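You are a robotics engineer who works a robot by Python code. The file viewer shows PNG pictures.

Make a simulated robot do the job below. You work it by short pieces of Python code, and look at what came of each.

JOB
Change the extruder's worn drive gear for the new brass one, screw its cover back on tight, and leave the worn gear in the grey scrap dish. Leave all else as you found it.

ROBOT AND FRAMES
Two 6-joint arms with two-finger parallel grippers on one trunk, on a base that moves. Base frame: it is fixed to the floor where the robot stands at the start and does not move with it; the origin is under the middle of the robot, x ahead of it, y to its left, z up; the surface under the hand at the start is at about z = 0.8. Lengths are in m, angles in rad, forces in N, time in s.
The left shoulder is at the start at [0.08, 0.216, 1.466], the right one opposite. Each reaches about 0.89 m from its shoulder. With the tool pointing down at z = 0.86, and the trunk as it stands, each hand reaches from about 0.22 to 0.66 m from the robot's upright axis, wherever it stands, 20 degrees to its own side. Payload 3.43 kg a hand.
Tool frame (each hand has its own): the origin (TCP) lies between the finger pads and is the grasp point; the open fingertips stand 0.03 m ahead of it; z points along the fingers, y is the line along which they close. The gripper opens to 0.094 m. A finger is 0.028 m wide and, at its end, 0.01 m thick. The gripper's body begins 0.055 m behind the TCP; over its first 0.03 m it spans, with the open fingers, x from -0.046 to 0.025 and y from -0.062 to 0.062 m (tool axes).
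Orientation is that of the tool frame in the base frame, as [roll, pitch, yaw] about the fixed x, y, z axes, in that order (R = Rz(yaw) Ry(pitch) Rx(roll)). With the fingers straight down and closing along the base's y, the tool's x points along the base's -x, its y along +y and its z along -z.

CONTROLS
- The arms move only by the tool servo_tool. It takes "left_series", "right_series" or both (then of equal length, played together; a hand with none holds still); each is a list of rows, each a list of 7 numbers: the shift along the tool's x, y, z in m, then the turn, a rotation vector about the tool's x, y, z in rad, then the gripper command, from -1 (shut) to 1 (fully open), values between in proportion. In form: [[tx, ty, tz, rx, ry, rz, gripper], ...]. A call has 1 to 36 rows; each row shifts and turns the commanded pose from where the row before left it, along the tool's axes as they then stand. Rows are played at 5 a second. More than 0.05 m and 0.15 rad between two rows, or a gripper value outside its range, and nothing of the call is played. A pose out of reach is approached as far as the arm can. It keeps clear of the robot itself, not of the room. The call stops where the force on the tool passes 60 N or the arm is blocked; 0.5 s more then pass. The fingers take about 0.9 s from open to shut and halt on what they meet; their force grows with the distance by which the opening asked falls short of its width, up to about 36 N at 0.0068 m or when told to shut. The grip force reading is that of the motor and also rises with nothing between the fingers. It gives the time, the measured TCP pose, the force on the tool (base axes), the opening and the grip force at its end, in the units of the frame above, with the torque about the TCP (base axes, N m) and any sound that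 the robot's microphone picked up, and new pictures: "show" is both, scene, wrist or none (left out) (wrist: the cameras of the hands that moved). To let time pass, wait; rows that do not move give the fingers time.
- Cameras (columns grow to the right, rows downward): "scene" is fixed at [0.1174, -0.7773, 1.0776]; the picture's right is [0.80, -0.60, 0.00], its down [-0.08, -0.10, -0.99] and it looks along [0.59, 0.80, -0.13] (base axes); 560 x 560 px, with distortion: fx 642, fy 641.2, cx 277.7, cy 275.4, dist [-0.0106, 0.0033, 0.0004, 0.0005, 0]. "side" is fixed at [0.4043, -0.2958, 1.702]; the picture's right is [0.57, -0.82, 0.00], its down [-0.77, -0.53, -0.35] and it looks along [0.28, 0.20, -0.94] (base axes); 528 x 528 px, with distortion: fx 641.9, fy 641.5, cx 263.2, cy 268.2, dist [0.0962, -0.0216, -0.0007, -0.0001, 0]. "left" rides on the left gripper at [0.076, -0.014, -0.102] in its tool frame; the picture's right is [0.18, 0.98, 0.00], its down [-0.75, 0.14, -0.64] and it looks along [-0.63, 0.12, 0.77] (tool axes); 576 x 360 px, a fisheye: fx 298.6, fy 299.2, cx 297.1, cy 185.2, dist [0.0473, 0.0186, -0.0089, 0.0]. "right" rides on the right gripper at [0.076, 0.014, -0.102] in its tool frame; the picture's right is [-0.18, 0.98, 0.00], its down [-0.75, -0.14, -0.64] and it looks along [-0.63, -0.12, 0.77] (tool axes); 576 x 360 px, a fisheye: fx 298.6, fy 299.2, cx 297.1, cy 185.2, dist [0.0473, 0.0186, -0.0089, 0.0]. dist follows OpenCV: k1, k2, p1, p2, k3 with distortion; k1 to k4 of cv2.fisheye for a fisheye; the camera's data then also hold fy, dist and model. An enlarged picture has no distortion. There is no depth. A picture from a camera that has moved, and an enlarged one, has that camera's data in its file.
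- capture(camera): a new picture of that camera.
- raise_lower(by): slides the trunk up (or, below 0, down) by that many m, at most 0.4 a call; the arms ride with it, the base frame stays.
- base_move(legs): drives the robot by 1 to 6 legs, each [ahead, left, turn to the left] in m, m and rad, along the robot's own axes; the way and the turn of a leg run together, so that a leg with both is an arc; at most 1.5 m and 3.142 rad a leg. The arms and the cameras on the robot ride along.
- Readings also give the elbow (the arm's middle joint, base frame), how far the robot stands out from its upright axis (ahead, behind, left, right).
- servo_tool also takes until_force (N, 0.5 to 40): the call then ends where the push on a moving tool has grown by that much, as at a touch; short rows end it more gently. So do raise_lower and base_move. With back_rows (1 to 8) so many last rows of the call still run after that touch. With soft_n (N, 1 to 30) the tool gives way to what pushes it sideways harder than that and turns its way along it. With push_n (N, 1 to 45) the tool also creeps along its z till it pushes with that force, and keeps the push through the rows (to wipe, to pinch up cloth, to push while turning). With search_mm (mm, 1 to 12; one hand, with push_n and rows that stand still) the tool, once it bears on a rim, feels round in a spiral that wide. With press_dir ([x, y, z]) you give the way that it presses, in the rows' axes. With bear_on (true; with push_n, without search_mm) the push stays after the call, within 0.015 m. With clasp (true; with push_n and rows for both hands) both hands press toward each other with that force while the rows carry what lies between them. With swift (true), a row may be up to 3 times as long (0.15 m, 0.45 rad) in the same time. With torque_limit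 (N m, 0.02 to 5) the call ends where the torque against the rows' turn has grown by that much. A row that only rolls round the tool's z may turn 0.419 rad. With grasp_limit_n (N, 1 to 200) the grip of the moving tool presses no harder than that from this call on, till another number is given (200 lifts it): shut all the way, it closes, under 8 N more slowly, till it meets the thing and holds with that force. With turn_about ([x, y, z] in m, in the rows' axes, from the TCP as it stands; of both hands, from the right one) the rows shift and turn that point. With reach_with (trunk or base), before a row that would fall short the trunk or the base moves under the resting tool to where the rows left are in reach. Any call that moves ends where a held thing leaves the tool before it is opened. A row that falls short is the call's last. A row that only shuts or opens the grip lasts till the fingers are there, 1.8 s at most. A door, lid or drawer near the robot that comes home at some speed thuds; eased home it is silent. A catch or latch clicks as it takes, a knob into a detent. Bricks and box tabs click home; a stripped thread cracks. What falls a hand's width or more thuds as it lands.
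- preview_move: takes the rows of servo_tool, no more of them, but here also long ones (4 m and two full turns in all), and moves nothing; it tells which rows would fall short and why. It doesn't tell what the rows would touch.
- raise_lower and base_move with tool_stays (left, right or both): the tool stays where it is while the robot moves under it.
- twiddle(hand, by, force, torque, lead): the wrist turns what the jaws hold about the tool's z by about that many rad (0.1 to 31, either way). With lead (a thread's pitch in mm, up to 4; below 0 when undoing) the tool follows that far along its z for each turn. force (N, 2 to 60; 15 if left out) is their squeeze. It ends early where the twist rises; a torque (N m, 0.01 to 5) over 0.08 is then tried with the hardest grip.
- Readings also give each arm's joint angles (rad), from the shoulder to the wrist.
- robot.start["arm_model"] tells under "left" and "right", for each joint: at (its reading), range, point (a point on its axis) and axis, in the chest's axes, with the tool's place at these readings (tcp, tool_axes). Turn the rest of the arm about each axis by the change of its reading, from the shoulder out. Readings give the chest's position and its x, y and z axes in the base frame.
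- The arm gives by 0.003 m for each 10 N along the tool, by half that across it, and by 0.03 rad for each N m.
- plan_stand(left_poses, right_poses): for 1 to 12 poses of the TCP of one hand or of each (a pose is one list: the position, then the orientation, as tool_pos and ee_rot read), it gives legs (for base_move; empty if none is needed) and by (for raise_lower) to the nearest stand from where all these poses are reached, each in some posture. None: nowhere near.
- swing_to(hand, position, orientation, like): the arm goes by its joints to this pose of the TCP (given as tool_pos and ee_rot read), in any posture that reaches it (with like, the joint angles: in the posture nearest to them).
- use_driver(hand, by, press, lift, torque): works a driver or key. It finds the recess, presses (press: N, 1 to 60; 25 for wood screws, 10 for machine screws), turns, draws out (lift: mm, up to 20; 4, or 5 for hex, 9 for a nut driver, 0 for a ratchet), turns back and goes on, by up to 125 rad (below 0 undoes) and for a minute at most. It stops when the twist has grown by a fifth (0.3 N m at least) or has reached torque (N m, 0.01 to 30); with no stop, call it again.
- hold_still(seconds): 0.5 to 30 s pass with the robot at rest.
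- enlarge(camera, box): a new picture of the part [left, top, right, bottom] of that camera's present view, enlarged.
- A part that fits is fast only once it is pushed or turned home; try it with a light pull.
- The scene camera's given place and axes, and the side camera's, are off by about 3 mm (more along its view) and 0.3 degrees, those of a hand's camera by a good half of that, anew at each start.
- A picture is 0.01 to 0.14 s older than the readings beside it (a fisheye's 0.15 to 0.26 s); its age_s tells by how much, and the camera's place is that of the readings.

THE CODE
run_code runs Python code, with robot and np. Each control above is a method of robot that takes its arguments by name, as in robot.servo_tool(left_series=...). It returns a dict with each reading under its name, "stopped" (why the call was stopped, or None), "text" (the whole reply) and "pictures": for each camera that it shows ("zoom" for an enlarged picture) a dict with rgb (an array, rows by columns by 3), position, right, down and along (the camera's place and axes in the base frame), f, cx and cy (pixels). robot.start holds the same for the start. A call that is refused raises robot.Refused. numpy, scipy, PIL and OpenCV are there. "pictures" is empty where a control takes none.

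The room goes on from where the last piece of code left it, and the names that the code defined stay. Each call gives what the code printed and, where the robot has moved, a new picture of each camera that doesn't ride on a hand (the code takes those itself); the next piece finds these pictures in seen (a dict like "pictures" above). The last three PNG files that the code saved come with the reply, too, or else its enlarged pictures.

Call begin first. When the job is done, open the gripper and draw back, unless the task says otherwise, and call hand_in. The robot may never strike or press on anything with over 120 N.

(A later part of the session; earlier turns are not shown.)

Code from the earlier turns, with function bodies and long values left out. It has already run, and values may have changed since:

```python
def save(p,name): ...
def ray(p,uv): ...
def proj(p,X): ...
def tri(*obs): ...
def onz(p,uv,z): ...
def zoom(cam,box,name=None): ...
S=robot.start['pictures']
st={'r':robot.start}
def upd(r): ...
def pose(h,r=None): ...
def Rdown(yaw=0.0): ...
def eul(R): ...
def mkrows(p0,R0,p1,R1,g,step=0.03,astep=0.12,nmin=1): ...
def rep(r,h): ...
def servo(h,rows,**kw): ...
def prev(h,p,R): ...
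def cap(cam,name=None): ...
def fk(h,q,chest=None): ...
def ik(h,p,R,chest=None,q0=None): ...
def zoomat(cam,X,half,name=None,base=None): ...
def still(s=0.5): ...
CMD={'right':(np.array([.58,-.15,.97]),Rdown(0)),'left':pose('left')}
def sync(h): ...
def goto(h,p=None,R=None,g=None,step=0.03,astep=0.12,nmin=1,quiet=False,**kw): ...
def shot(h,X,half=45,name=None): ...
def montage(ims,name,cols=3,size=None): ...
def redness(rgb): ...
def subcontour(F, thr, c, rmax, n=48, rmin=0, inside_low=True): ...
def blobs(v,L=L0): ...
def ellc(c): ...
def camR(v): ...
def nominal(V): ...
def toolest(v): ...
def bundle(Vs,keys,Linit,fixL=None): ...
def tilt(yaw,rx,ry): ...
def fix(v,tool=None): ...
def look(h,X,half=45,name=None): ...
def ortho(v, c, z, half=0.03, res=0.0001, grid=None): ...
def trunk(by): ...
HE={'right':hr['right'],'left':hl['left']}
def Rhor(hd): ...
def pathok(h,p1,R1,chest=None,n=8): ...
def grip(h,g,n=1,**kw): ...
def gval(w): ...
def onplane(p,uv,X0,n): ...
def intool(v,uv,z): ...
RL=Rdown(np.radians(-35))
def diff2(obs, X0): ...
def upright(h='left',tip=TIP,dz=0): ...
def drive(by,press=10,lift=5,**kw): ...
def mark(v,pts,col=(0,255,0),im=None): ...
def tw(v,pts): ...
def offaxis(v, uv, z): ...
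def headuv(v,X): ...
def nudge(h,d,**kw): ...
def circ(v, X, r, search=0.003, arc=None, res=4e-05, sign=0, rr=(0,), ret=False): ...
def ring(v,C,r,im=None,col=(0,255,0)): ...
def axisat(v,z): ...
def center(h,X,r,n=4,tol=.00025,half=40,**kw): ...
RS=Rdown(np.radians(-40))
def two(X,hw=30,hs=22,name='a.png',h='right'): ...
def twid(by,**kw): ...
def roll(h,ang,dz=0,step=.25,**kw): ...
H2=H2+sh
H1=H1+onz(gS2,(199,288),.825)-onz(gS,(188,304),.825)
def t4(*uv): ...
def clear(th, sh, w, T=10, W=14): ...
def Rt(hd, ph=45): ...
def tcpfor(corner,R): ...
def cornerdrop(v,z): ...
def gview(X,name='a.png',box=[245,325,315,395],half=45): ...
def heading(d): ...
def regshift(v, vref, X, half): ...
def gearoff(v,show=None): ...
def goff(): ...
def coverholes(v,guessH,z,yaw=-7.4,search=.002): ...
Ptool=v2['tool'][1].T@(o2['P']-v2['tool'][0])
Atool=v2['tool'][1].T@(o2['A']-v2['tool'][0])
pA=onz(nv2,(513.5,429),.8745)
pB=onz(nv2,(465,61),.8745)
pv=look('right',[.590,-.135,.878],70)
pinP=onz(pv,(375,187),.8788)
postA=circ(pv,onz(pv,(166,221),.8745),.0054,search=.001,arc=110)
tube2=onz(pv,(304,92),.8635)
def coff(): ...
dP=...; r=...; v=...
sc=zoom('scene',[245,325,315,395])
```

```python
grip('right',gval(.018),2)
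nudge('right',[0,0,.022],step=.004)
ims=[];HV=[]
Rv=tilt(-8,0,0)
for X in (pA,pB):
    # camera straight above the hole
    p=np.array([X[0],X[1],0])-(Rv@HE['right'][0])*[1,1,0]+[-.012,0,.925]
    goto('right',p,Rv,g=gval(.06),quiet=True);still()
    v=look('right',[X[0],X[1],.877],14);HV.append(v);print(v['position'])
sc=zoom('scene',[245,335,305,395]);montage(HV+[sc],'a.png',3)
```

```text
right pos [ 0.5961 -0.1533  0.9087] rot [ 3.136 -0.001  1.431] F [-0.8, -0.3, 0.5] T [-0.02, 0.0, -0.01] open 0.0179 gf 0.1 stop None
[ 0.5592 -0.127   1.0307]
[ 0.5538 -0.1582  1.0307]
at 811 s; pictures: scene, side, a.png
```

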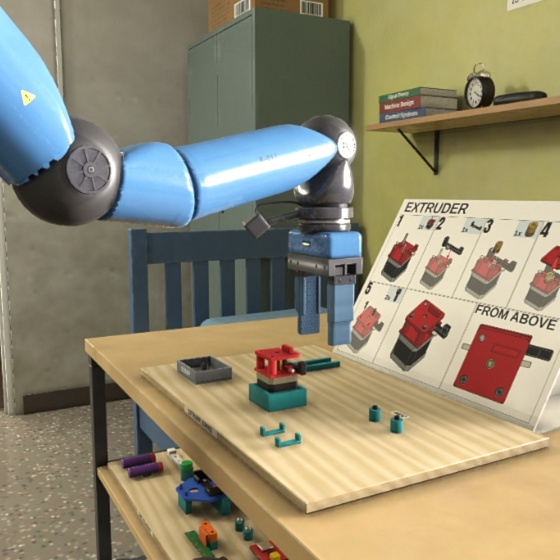

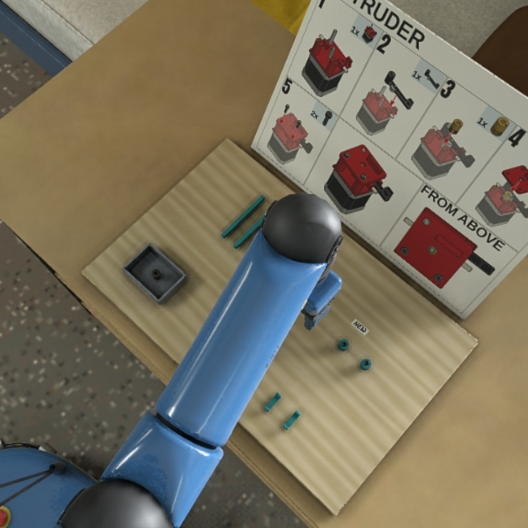

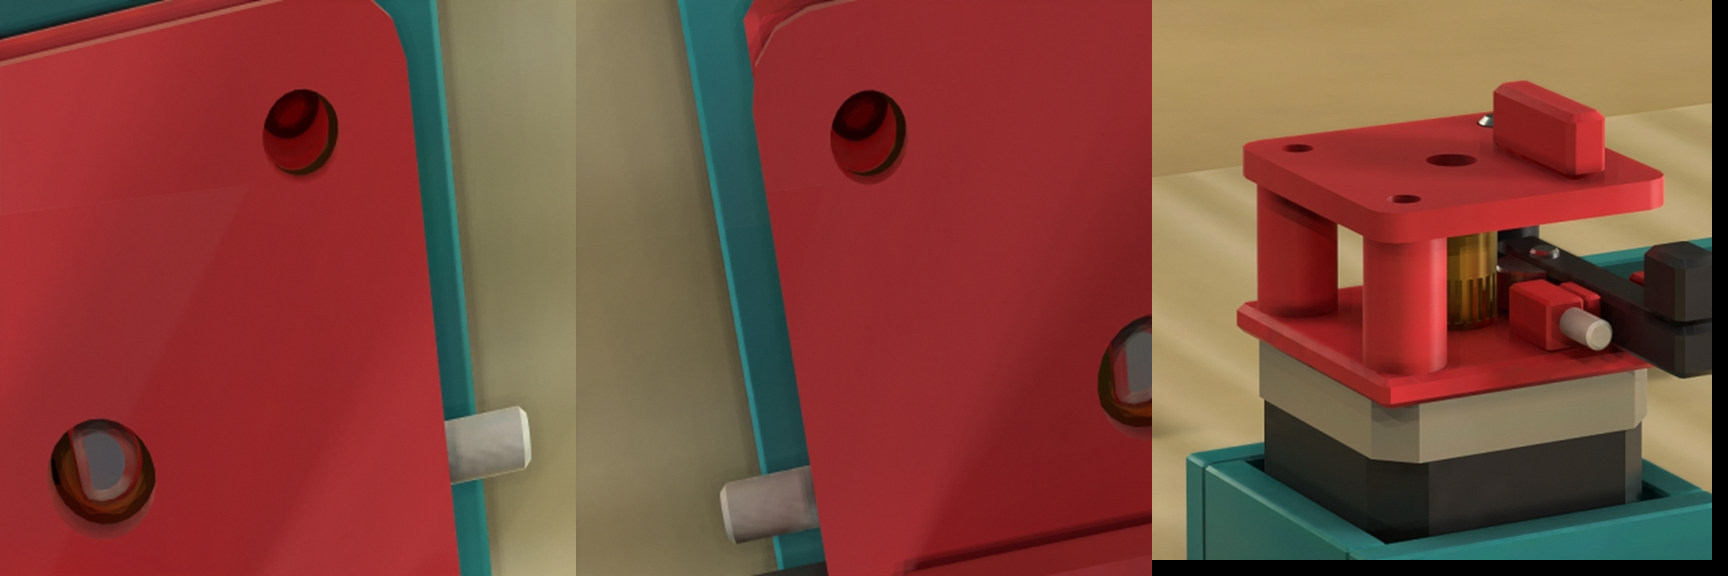

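```python
def fetch(H):
    X=np.array([H[0],H[1],.8290])
    nudge('right',[0,0,max(0,.935-CMD['right'][0][2])])
    goto('right',[X[0],X[1],.935],RS,g=gval(.014),quiet=True)
    goto('right',[X[0],X[1],.868],RS,quiet=True)
    v,C=center('right',X,.0031,n=3,tol=.0005,arc=95,sign=1,search=.0025)
    r=nudge('right',[0,0,.859-CMD['right'][0][2]],step=.003,until_force=2.5)
    v,C=center('right',X,.0031,n=1,arc=95,sign=1,search=.002)
    im=ring(v,C,.0031,mark(v,[axisat(v,X[2])]))
    u0,v0=proj(S['scene'],X+[0,-.0035,.002]); sc=zoom('scene',[u0-25,v0-25,u0+25,v0+25]);montage([im,sc],'a.png',2)
    return v,C
v,C=fetch(H1)
```

```text
off mm [-0.27 -0.72] tool [ 0.6385 -0.2621  0.8678] seen [ 0.638  -0.2627  0.829 ]
  off mm [0.35 0.46] tool [ 0.6384 -0.264   0.8681] seen [ 0.6386 -0.2635  0.829 ]
  off mm [0.31 0.41] tool [ 0.6385 -0.264   0.8682] seen [ 0.6386 -0.2635  0.829 ]
  off mm [-0.24  0.  ] tool [ 0.64   -0.2638  0.8603] seen [ 0.6397 -0.2637  0.829 ]
at 818 s; pictures: scene, side, a.png
```

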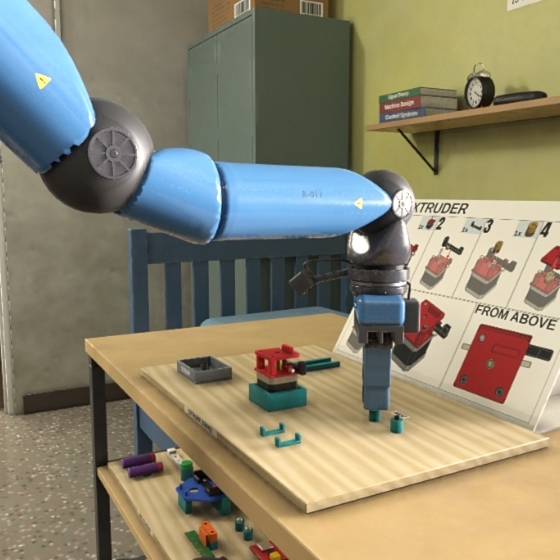

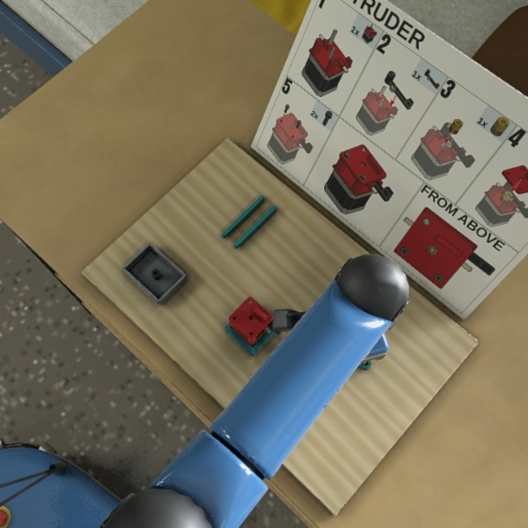

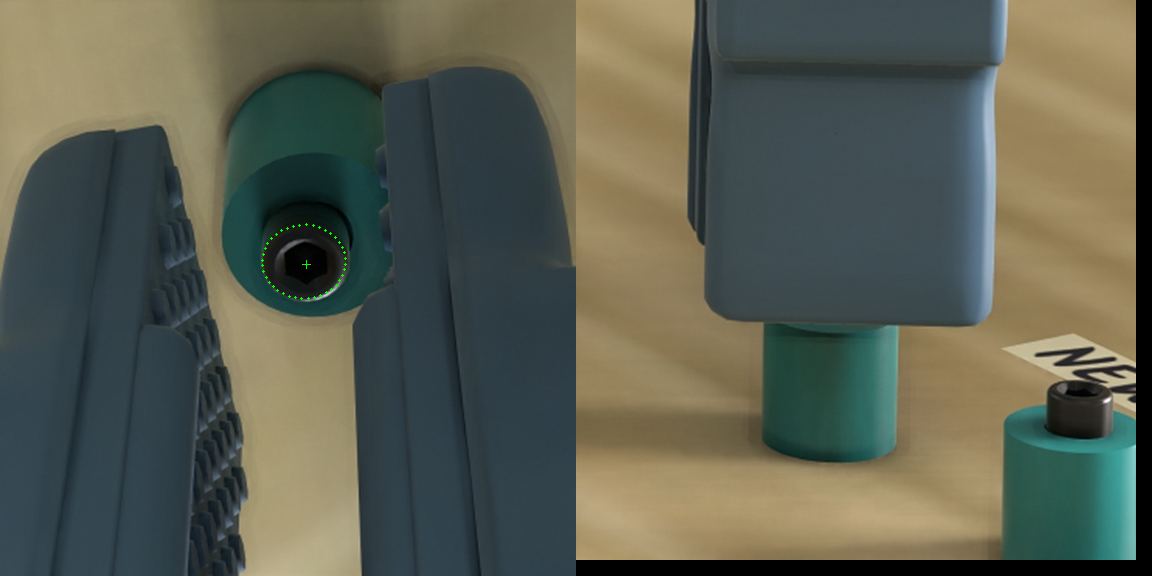

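```python
def takescrew():
    grip('right',gval(.0105),2)
    r=nudge('right',[0,0,-.008],step=.0008,until_force=2.5,quiet=False);r=still();rep(r,'right')
    r=grip('right',-1,2,grasp_limit_n=15)
    r=nudge('right',[0,0,.018],step=.002,until_force=4,quiet=False);still()
    X=CMD['right'][0]-[0,0,.035];u0,v0=proj(S['scene'],X+[0,-.0035,.002]);b=[u0-22,v0-22,u0+22,v0+22]
    s1=zoom('scene',b);goto('right',R=Rdown(np.radians(46)),quiet=True);still();s2=zoom('scene',b)
    goto('right',R=RS,quiet=True);montage([s1,s2],'a.png',2)
takescrew()
```

```text
right pos [ 0.6401 -0.2637  0.8597] rot [-3.14  -0.003  2.44 ] F [-0.9, 0.0, 0.2] T [0.01, -0.03, 0.01] open 0.0101 gf 0.1 stop None
right pos [ 0.6387 -0.2651  0.8565] rot [-3.14  -0.003  2.44 ] F [1.1, 0.2, 1.9] T [-0.01, -0.02, 0.03] open 0.0101 gf 0.1 stop stopped in row 8 (right hand): the force on the tool changed by as much as was asked; the commanded pose now lies on the row's line, as far along as the tool got
    err mm [-0.9 -1.5  5.5] ang 0.0048
right pos [ 0.6387 -0.2651  0.8565] rot [-3.14  -0.003  2.44 ] F [0.8, -0.9, 2.1] T [-0.02, -0.02, -0.02] open 0.0101 gf 0.0 stop None
right pos [ 0.6387 -0.2654  0.8565] rot [-3.14  -0.003  2.44 ] F [-0.1, 0.3, 1.1] T [0.04, -0.06, -0.02] open 0.0056 gf 15.2 stop None
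right pos [ 0.6375 -0.2649  0.8728] rot [-3.14  -0.003  2.44 ] F [-0.8, 0.9, -0.4] T [0.0, 0.02, 0.0] open 0.0056 gf 16.1 stop None
    err mm [-1.2  0.2 -1.7] ang 0.0
at 832 s; pictures: scene, side, a.png
```

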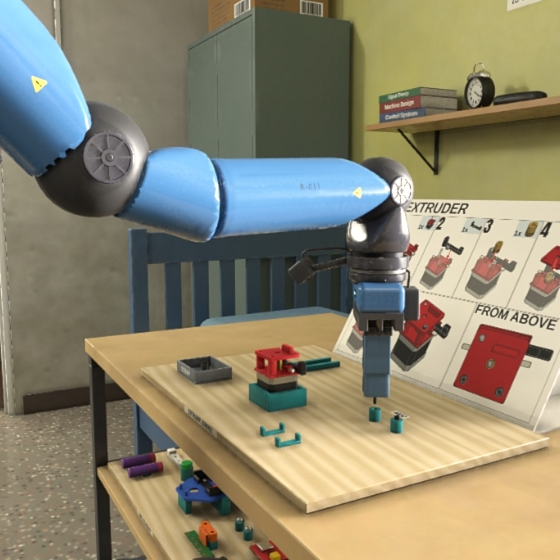

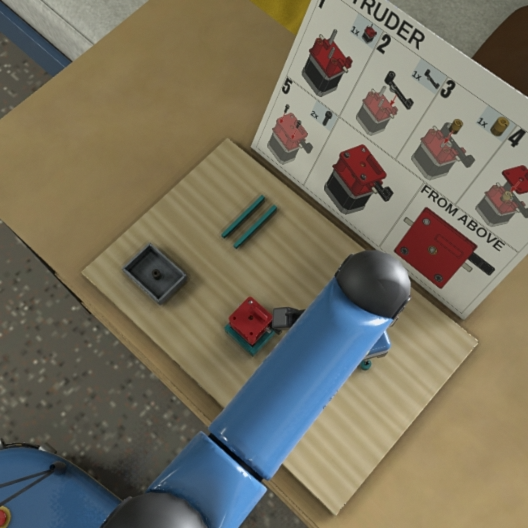

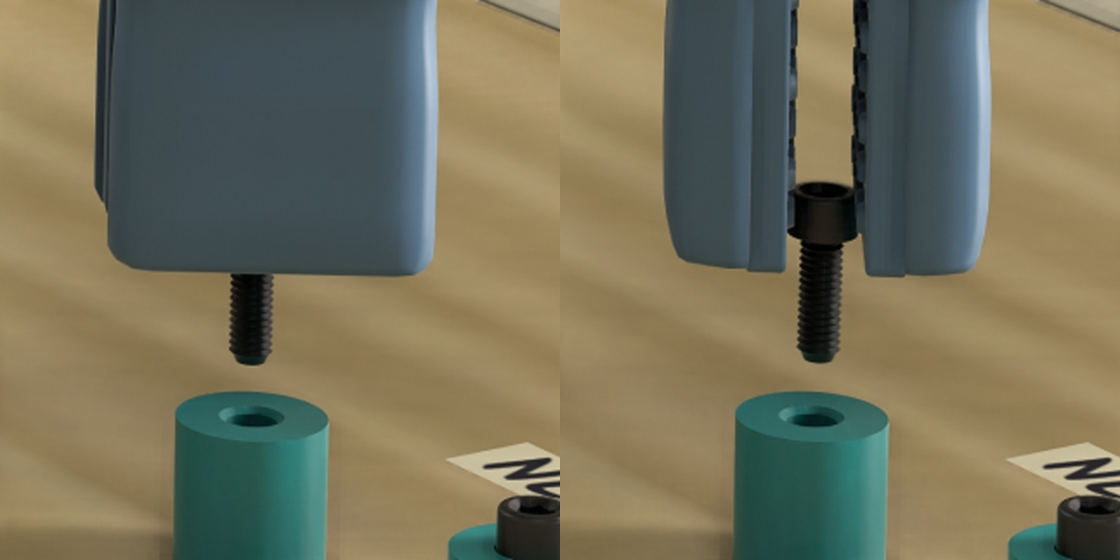

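```python
hA=np.array([.5718,-.1264,.8775]);hB=np.array([.5674,-.1571,.8775])
nudge('right',[0,0,.945-CMD['right'][0][2]])
xo=RS[:,0]*.0011
goto('right',[hA[0]-xo[0],hA[1]-xo[1],.945],RS,quiet=True)
goto('right',[hA[0]-xo[0],hA[1]-xo[1],.9255],RS,step=.003,until_force=2.5);still()
v,sc=two(hA+[0,0,.003])
```

```text
right pos [ 0.5721 -0.1259  0.9242] rot [-3.141  0.001  2.441] F [0.0, -0.3, -0.7] T [0.01, 0.01, 0.01] open 0.0056 gf 15.9 stop None
    err mm [-0.5  1.2 -1.3] ang 0.0027
at 838 s; pictures: scene, side, a.png
```

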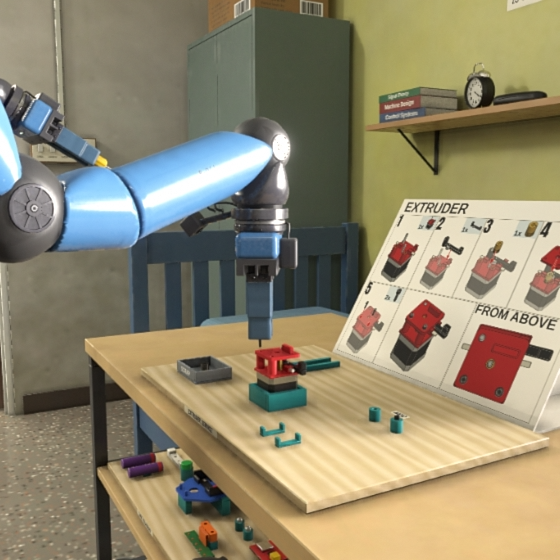

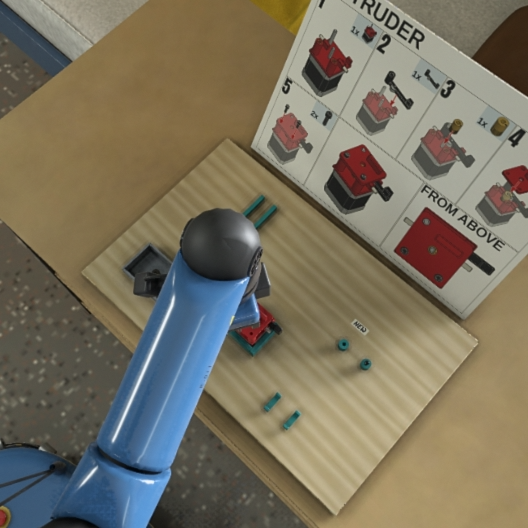

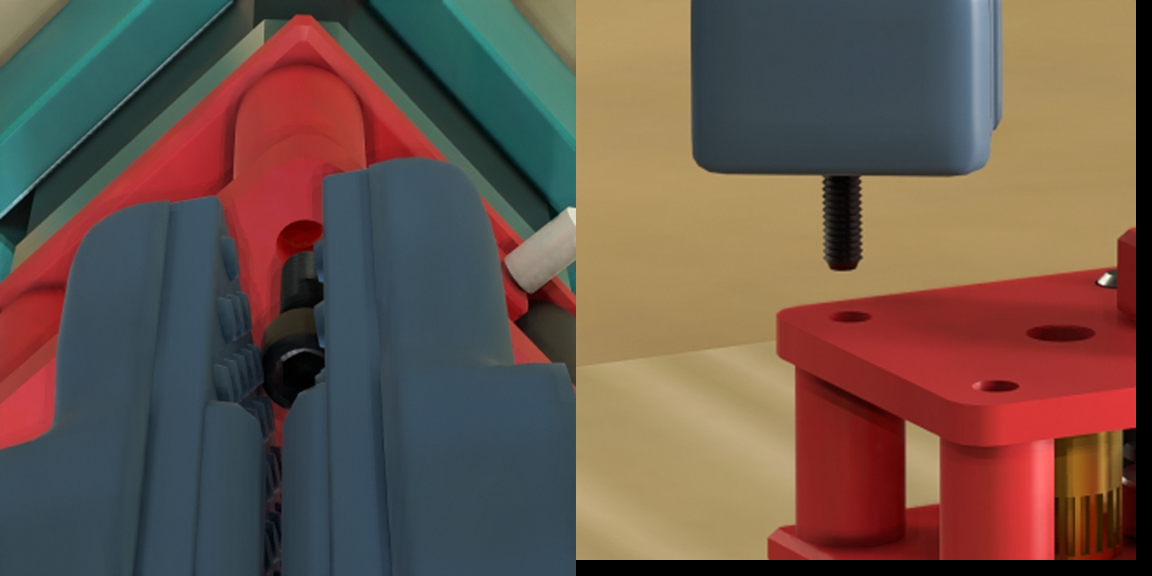

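```python
d,e=diff2([(v,(305,271),(302.5,242)),(sc,(267,266),(274.5,317))],hA);print(d,e)
nudge('right',[-d[0],-d[1],-(d[2]-.0018)],nmin=4,until_force=2.5);still()
v,sc=two(hA+[0,0,.003],hw=22)
```

```text
[-0.0003  0.0005  0.0052] [0.21, 0.21]
at 839 s; pictures: scene, side, a.png
```

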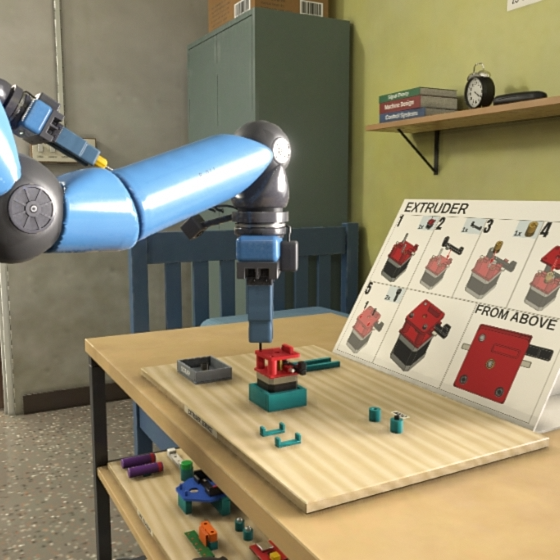

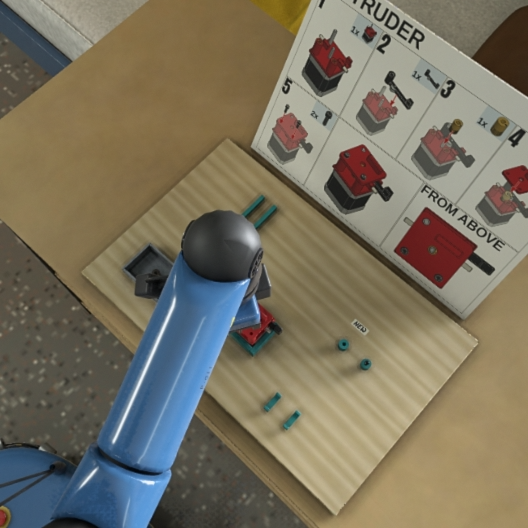

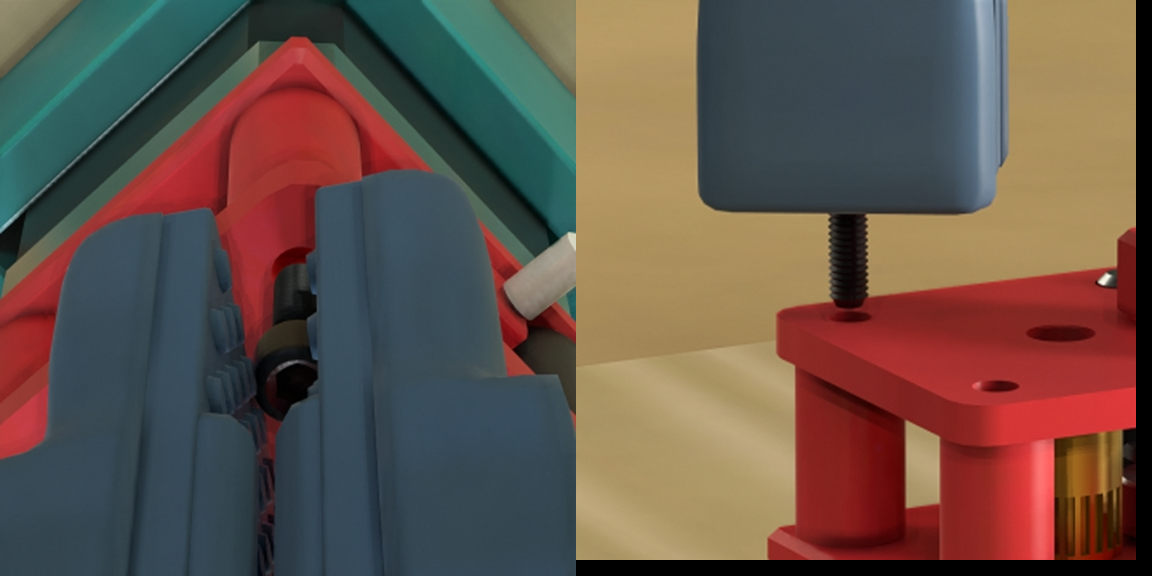

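```python
z0=pose('right')[0][2]
r=nudge('right',[0,-.0002,-.012],step=.0008,until_force=2.5,quiet=False);r=still();rep(r,'right');print('went',z0-pose('right')[0][2])
v,sc=two(hA+[0,0,.003],hw=22)
```

```text
right pos [ 0.5725 -0.1277  0.912 ] rot [-3.141  0.     2.443] F [-0.3, 0.2, -1.0] T [0.03, 0.02, 0.01] open 0.0056 gf 15.4 stop stopped in row 13 (right hand): the force on the tool changed by as much as was asked; the commanded pose now lies on the row's line, as far along as the tool got
    err mm [-0.4  0.1  1.9] ang 0.0008
right pos [ 0.5726 -0.1277  0.9121] rot [3.142 0.002 2.443] F [-0.2, 0.3, -0.5] T [-0.02, 0.03, 0.02] open 0.0056 gf 15.4 stop None
went 0.008000000000000007
at 843 s; pictures: scene, side, a.png
```

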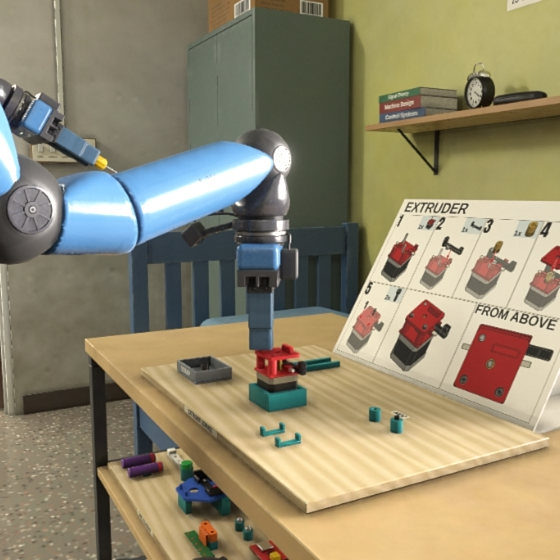

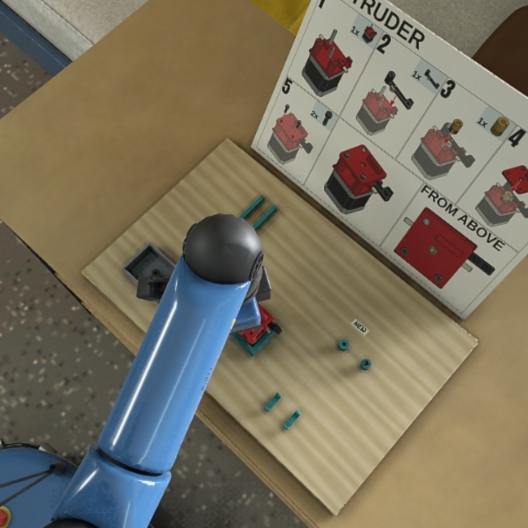

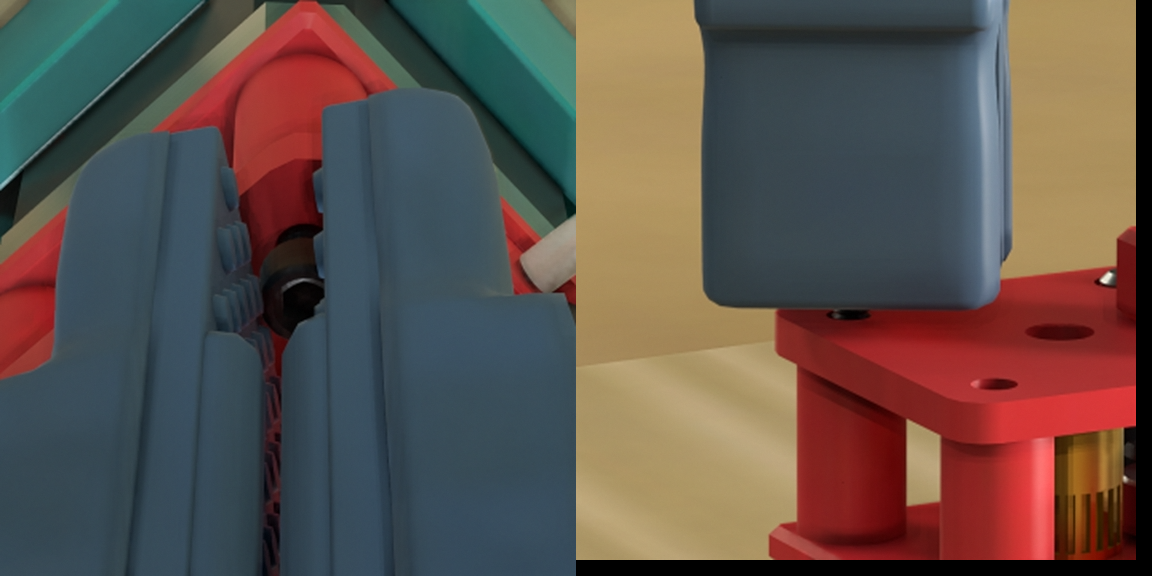

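```python
grip('right',gval(.012),2)
nudge('right',[0,0,.012],step=.003);still()
v,sc=two(hA+[0,0,.003],hw=22,name='b.png')
v,C=fetch(H2)
```

```text
right pos [ 0.5723 -0.1277  0.9117] rot [3.142 0.002 2.443] F [-0.2, 0.6, -0.5] T [0.02, 0.01, 0.02] open 0.0122 gf 0.1 stop None
  off mm [-0.31  0.78] tool [ 0.6341 -0.303   0.8665] seen [ 0.6339 -0.3022  0.829 ]
  off mm [ 0.11 -1.27] tool [ 0.6337 -0.3017  0.8673] seen [ 0.6339 -0.303   0.829 ]
  off mm [-0.65 -0.13] tool [ 0.6341 -0.3028  0.8668] seen [ 0.6336 -0.3028  0.829 ]
  off mm [-0.42 -0.38] tool [ 0.6347 -0.3022  0.858 ] seen [ 0.6344 -0.3026  0.829 ]
at 854 s; pictures: scene, side, b.png, a.png
```

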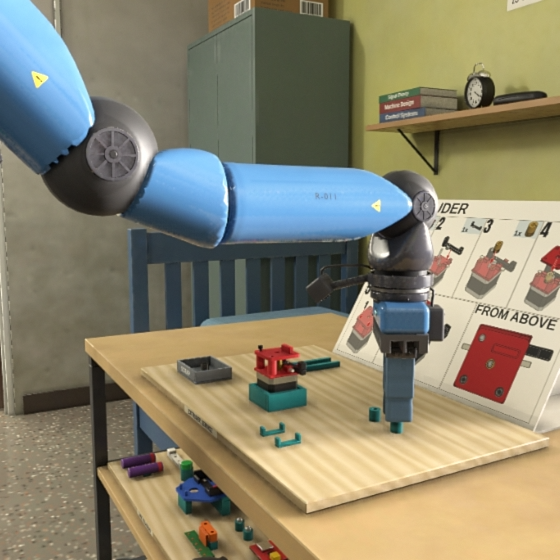

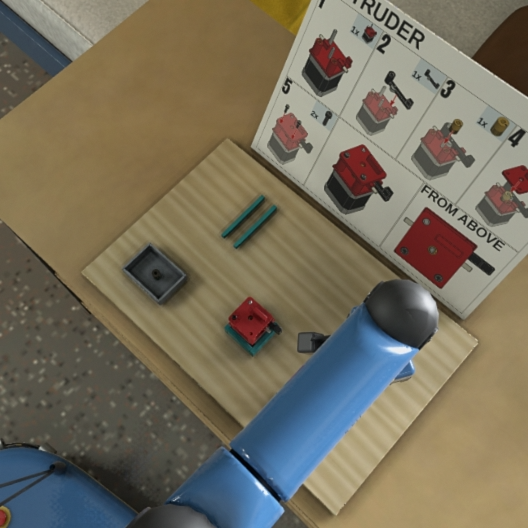

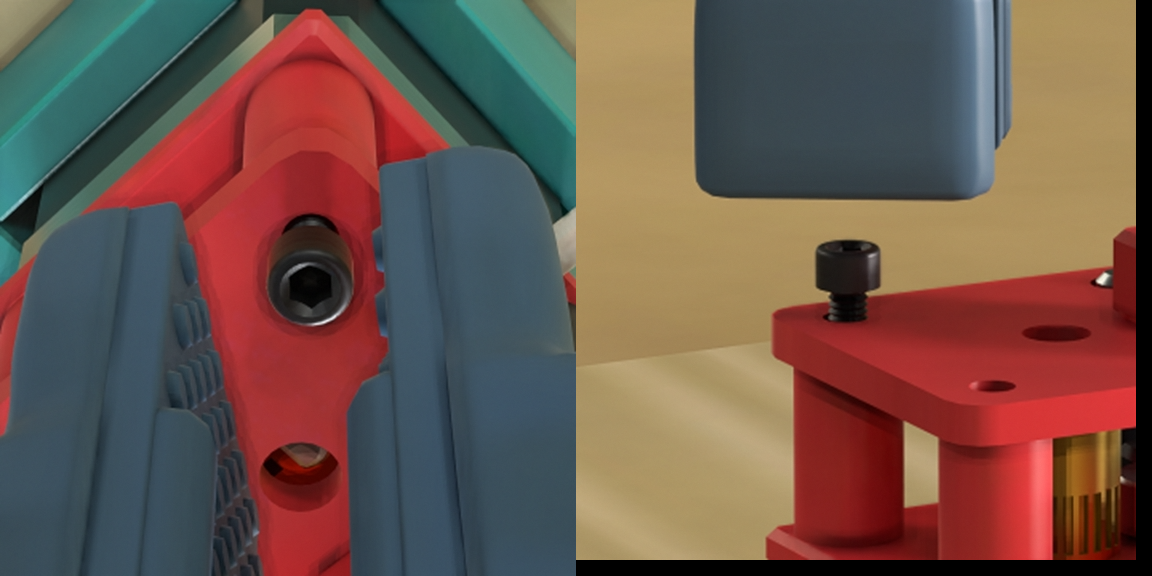

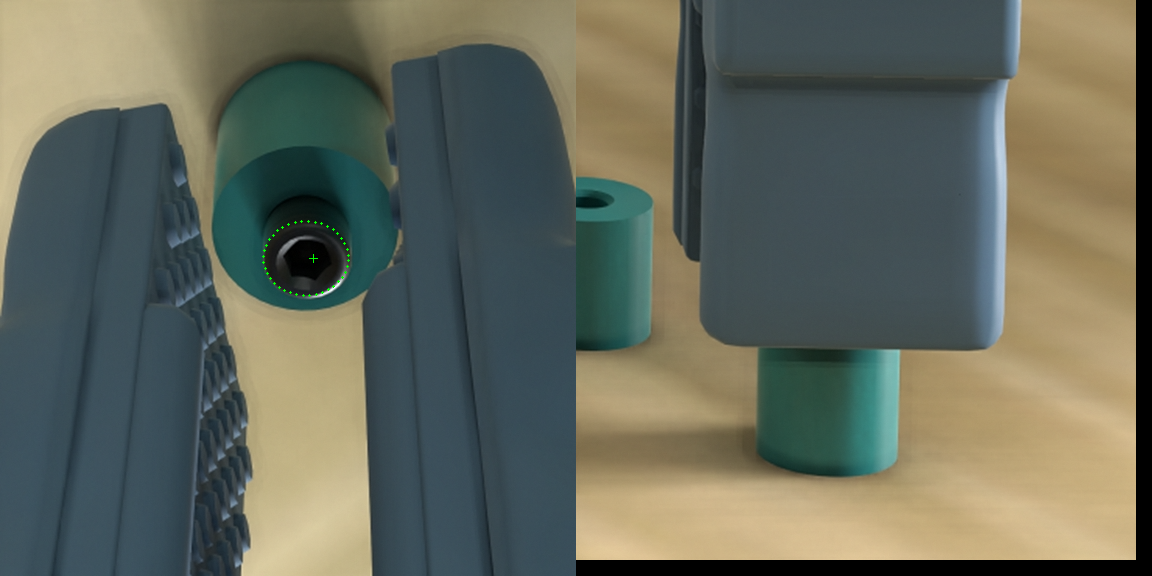

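```python
takescrew()
import shutil;shutil.copy('a.png','b.png')
nudge('right',[0,0,.945-CMD['right'][0][2]])
goto('right',[hB[0]-xo[0],hB[1]-xo[1],.945],RS,quiet=True)
goto('right',[hB[0]-xo[0],hB[1]-xo[1],.9245],RS,step=.003,until_force=2.5);still()
v,sc=two(hB+[0,0,.003],hw=22)
```

```text
right pos [ 0.6348 -0.3029  0.8586] rot [3.139 0.002 2.444] F [0.3, 0.9, -0.3] T [-0.03, -0.03, 0.01] open 0.0103 gf 0.1 stop None
right pos [ 0.6337 -0.3024  0.8561] rot [3.139 0.002 2.444] F [-0.2, -0.1, 1.0] T [-0.01, -0.01, 0.0] open 0.0103 gf 0.2 stop stopped in row 7 (right hand): the force on the tool changed by as much as was asked; the commanded pose now lies on the row's line, as far along as the tool got
    err mm [-0.1  1.1  5.1] ang 0.0033
right pos [ 0.6334 -0.3029  0.8561] rot [3.139 0.002 2.444] F [0.3, 0.5, 0.0] T [0.05, -0.02, 0.03] open 0.0103 gf 0.0 stop None
right pos [ 0.6343 -0.3024  0.8551] rot [3.142 0.001 2.445] F [-0.5, 0.1, 0.8] T [0.02, 0.02, 0.03] open 0.0055 gf 15.3 stop None
right pos [ 0.6338 -0.302   0.8738] rot [3.142 0.001 2.445] F [0.7, -0.5, -0.3] T [0.03, 0.01, 0.03] open 0.0055 gf 15.5 stop None
    err mm [ 0.1  0.4 -0.3] ang 0.0033
right pos [ 0.5702 -0.1571  0.925 ] rot [ 3.141 -0.003  2.442] F [-0.1, -0.4, 1.1] T [0.0, 0.02, 0.02] open 0.0055 gf 15.4 stop None
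    err mm [2.  0.7 0.5] ang 0.0034
at 873 s; pictures: scene, side, b.png, a.png
```

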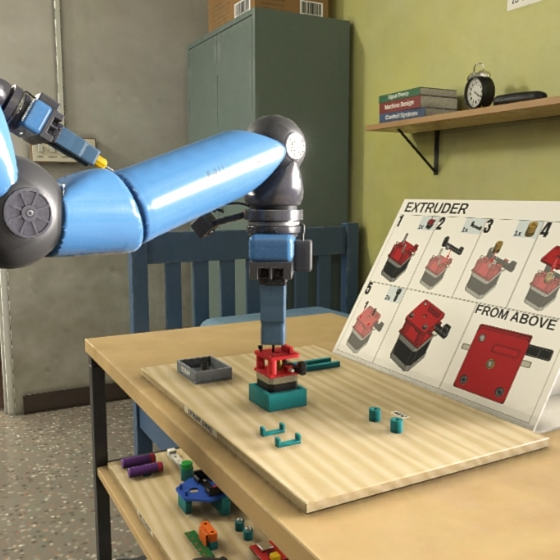

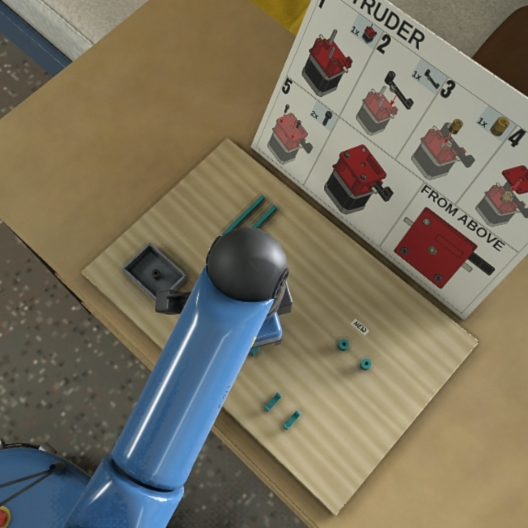

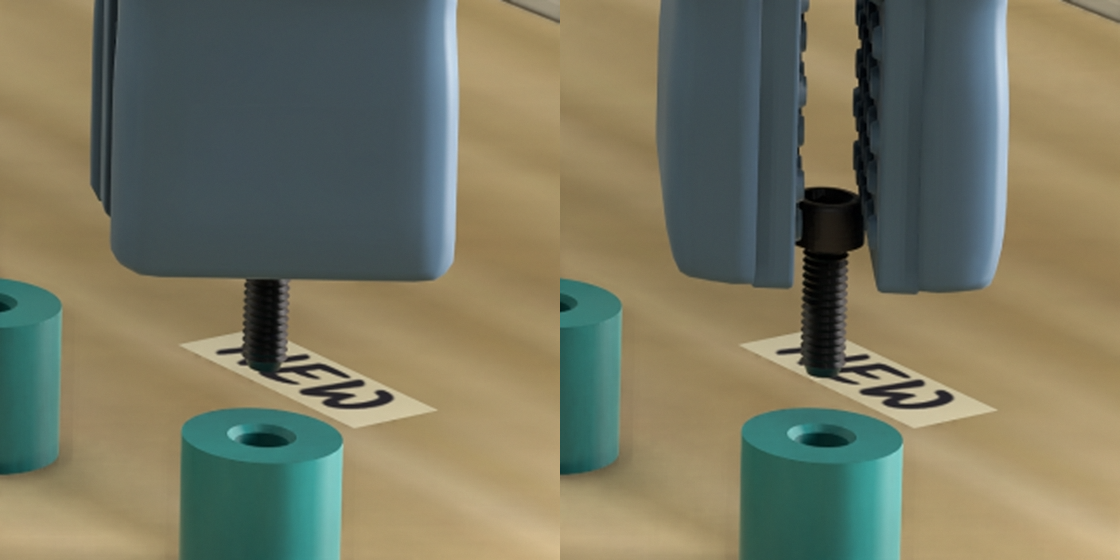

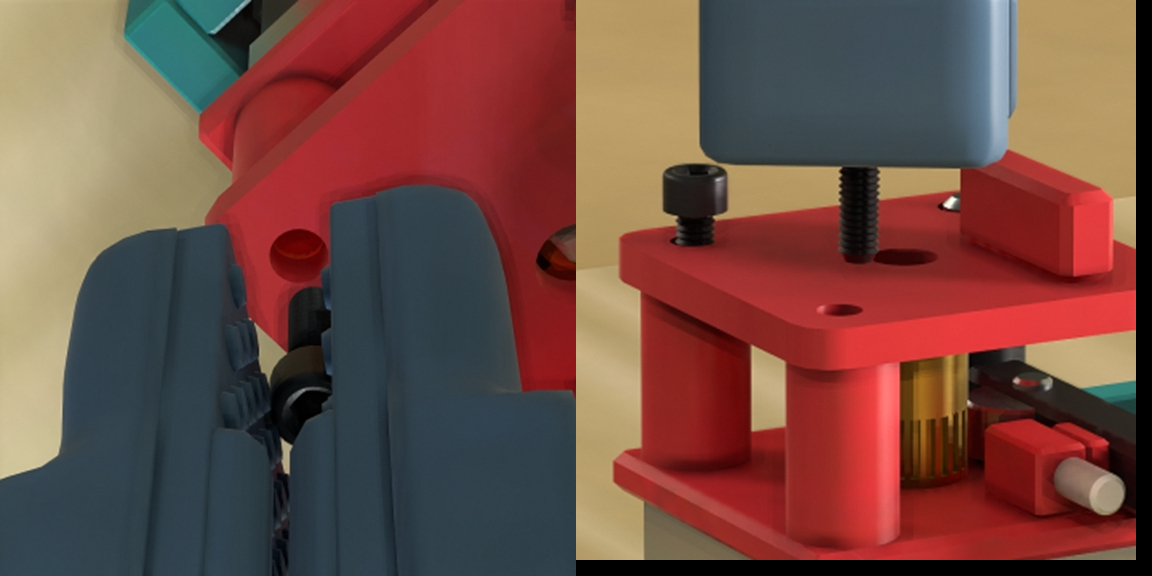

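```python
d,e=diff2([(v,(311,306),(298,255)),(sc,(282.5,259),(263.5,310))],hB);print(d,e)
nudge('right',[-d[0],-d[1],-(d[2]-.002)],nmin=4,until_force=2.5);still()
v,sc=two(hB+[0,0,.003],hw=22)
```

```text
[ 0.0018 -0.0007  0.0049] [0.04, 0.04]
at 874 s; pictures: scene, side, a.png
```

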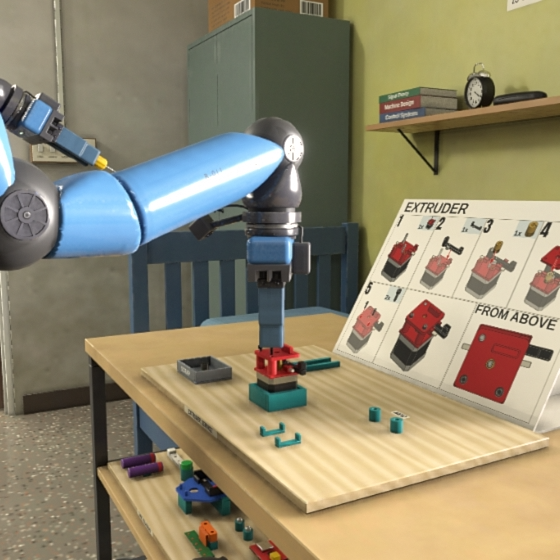

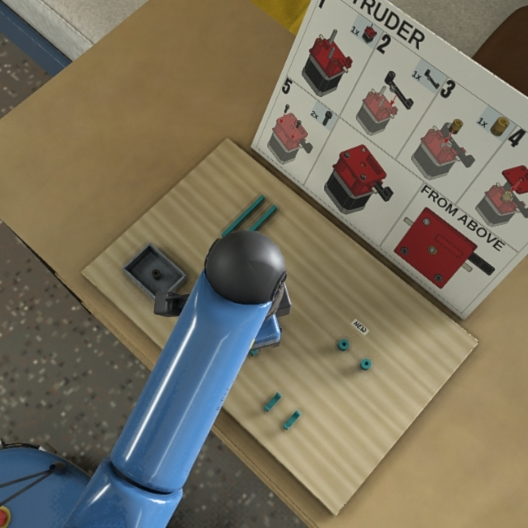

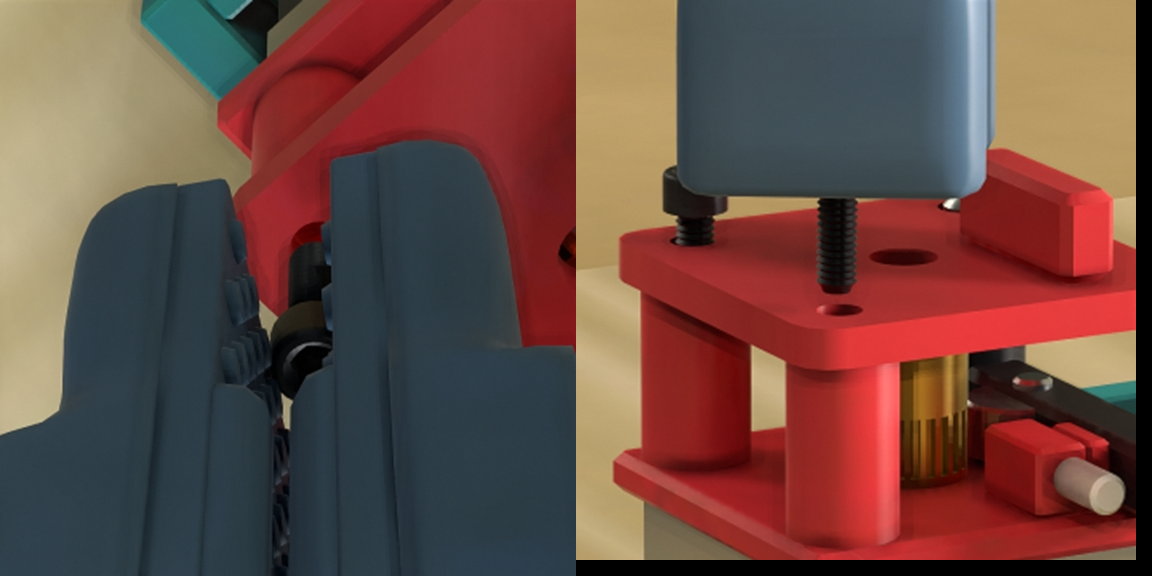

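```python
s0=sc
r=nudge('right',RS[:,1]*.0003-RS[:,0]*.0002+[0,0,-.004],step=.0008,until_force=2.5,quiet=False)
if not r['stopped']: r=nudge('right',[0,0,-.009],step=.0008,until_force=2.5,quiet=False)
r=still();rep(r,'right')
v,sc=two(hB+[0,0,.003],hw=22)
```

```text
right pos [ 0.5678 -0.1569  0.9171] rot [ 3.141 -0.003  2.442] F [1.0, -0.1, -1.0] T [-0.01, 0.0, 0.02] open 0.0055 gf 15.0 stop None
    err mm [ 1.1  0.1 -0.5] ang 0.0034
right pos [ 0.5682 -0.158   0.9113] rot [ 3.141 -0.003  2.442] F [-0.4, 0.9, -2.0] T [0.0, 0.02, 0.02] open 0.0055 gf 15.4 stop stopped in row 9 (right hand): the force on the tool changed by as much as was asked; the commanded pose now lies on the row's line, as far along as the tool got
    err mm [ 1.5 -1.   2.7] ang 0.0034
right pos [ 0.5683 -0.158   0.9114] rot [ 3.141 -0.003  2.442] F [0.2, -0.2, -2.6] T [-0.01, 0.03, 0.02] open 0.0055 gf 15.2 stop None
at 879 s; pictures: scene, side, a.png
```

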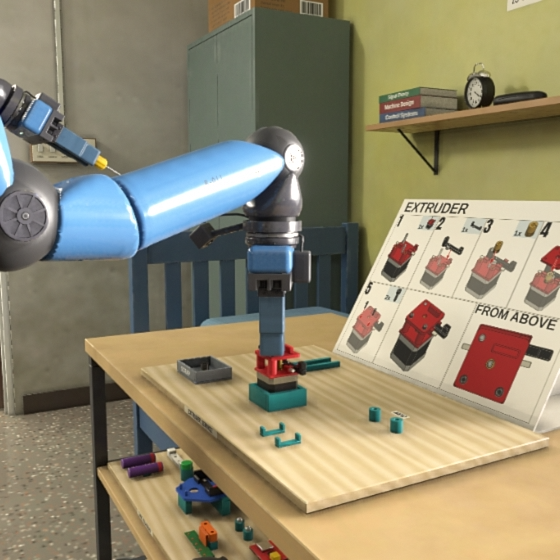

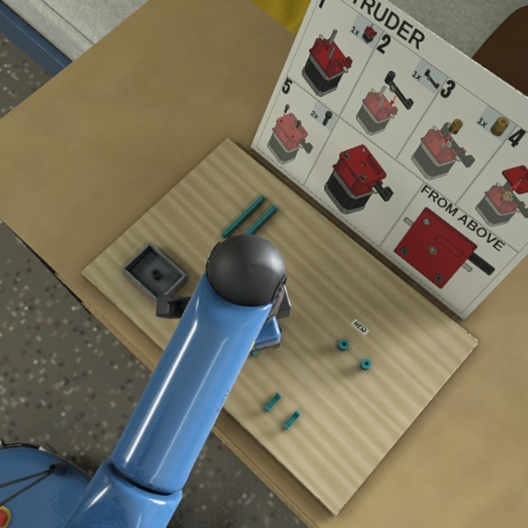

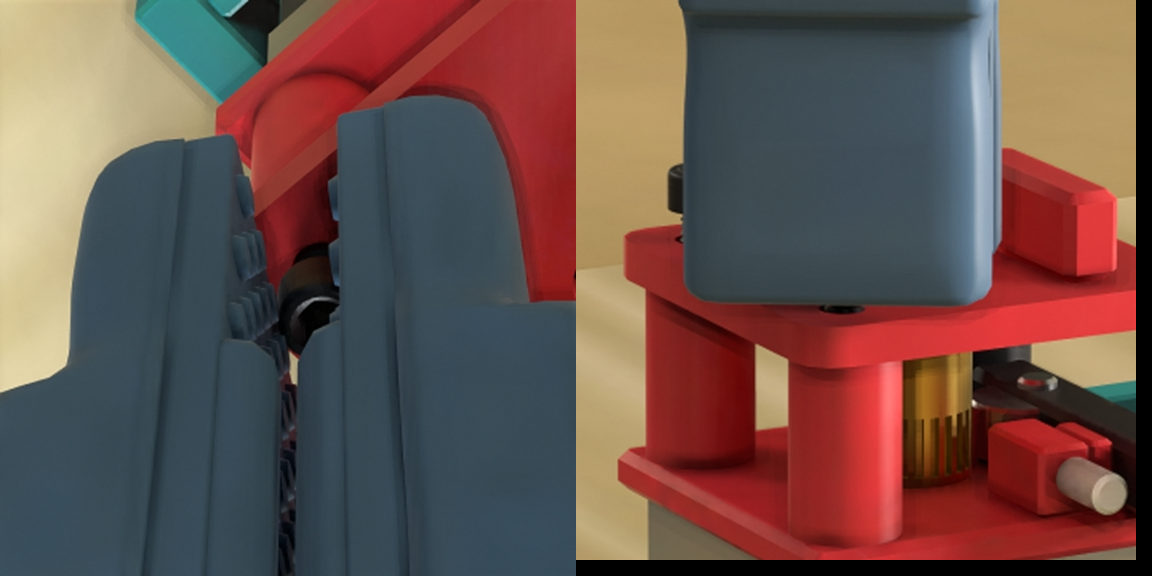

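```python
grip('right',gval(.0115),2)
nudge('right',[0,0,.03],step=.004);still()
v,sc=two((hA+hB)/2+[0,0,.003],hw=45,hs=28,name='b.png')
goto('right',[.56,-.30,.94],Rdown(0),quiet=True)
goto('right',[.54,-.42,.92],Rdown(np.radians(20)),quiet=True)
trunk(1.45-st['r']['chest position'][2])
p1=np.array([.54,.05,1.10]);R1=tilt(0,0,-25);print(pathok('left',p1,R1))
goto('left',p1,R1,quiet=True)
p2=np.array([hA[0],hA[1],1.04]);print(pathok('left',p2,RL));t=prev('left',p2,RL);print(t)
goto('left',p2,RL);still()
print(st['r']['left_opening'])
```

```text
right pos [ 0.5678 -0.158   0.9117] rot [ 3.141 -0.003  2.442] F [0.1, 0.2, 0.3] T [0.02, 0.02, 0.03] open 0.0125 gf 0.1 stop None
chest [-0.0001, -0.0001, 1.4472] None [array([-0.7,  0.8, -1.1]), array([-0.7, -1.8, -2.1])]
(0.0, array([-0.42,  0.29,  0.  ,  1.97, -0.18, -1.86,  0.33]))
(0.0, array([-0.61,  0.78,  0.  ,  1.  ,  0.  , -1.78, -0.  ]))
every row is in reach
left pos [ 0.5705 -0.1267  1.0382] rot [ 3.138 -0.001  2.535] F [-0.7, -0.2, -0.5] T [0.0, -0.01, -0.03] open 0.0186 gf 36.2 stop None
    err mm [-1.3 -0.3 -1.8] ang 0.0057
0.0186
at 892 s; pictures: scene, side, b.png
```

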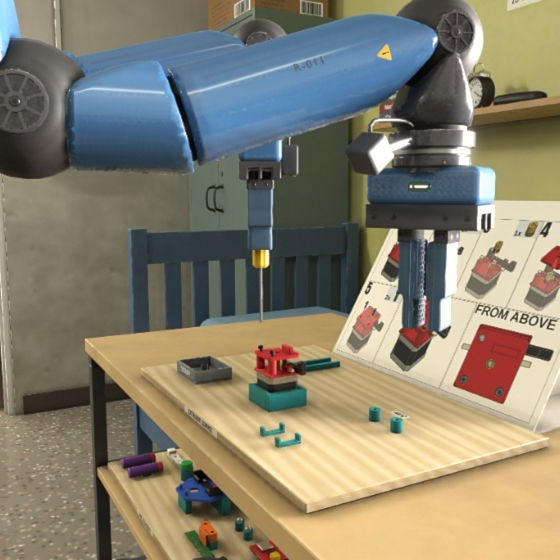

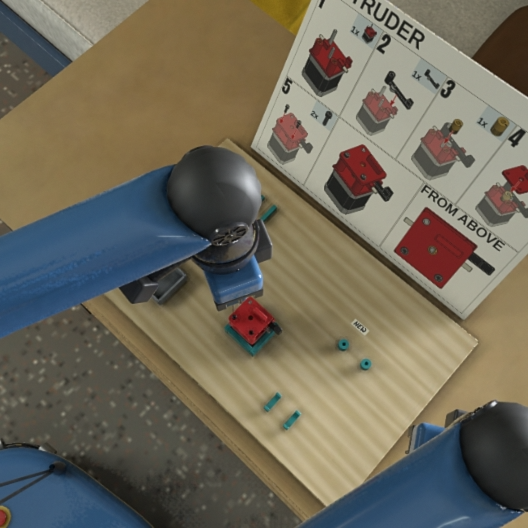

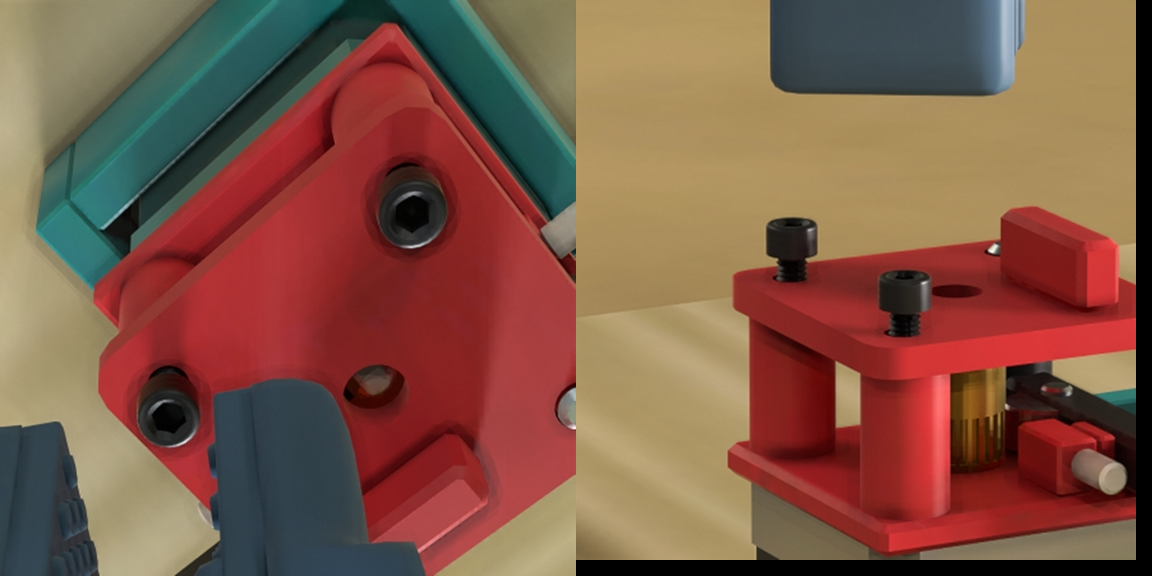

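```python
A=np.array([.5718,-.1266,.8855]);B=np.array([.5674,-.1573,.8855]);BX=[243,325,303,385]
goto('left',[A[0]+.0005,A[1]+.0005,1.014],RL,step=.005,until_force=3);still()
v=look('left',A,30); sc=zoom('scene',BX); montage([v,sc],'a.png',2)
```

```text
left pos [ 0.5729 -0.1264  1.0126] rot [ 3.138 -0.001  2.537] F [-0.5, -0.3, -0.4] T [0.0, -0.01, -0.02] open 0.0186 gf 36.0 stop None
    err mm [ 0.6 -0.3 -1.4] ang 0.0073
at 895 s; pictures: scene, side, a.png
```

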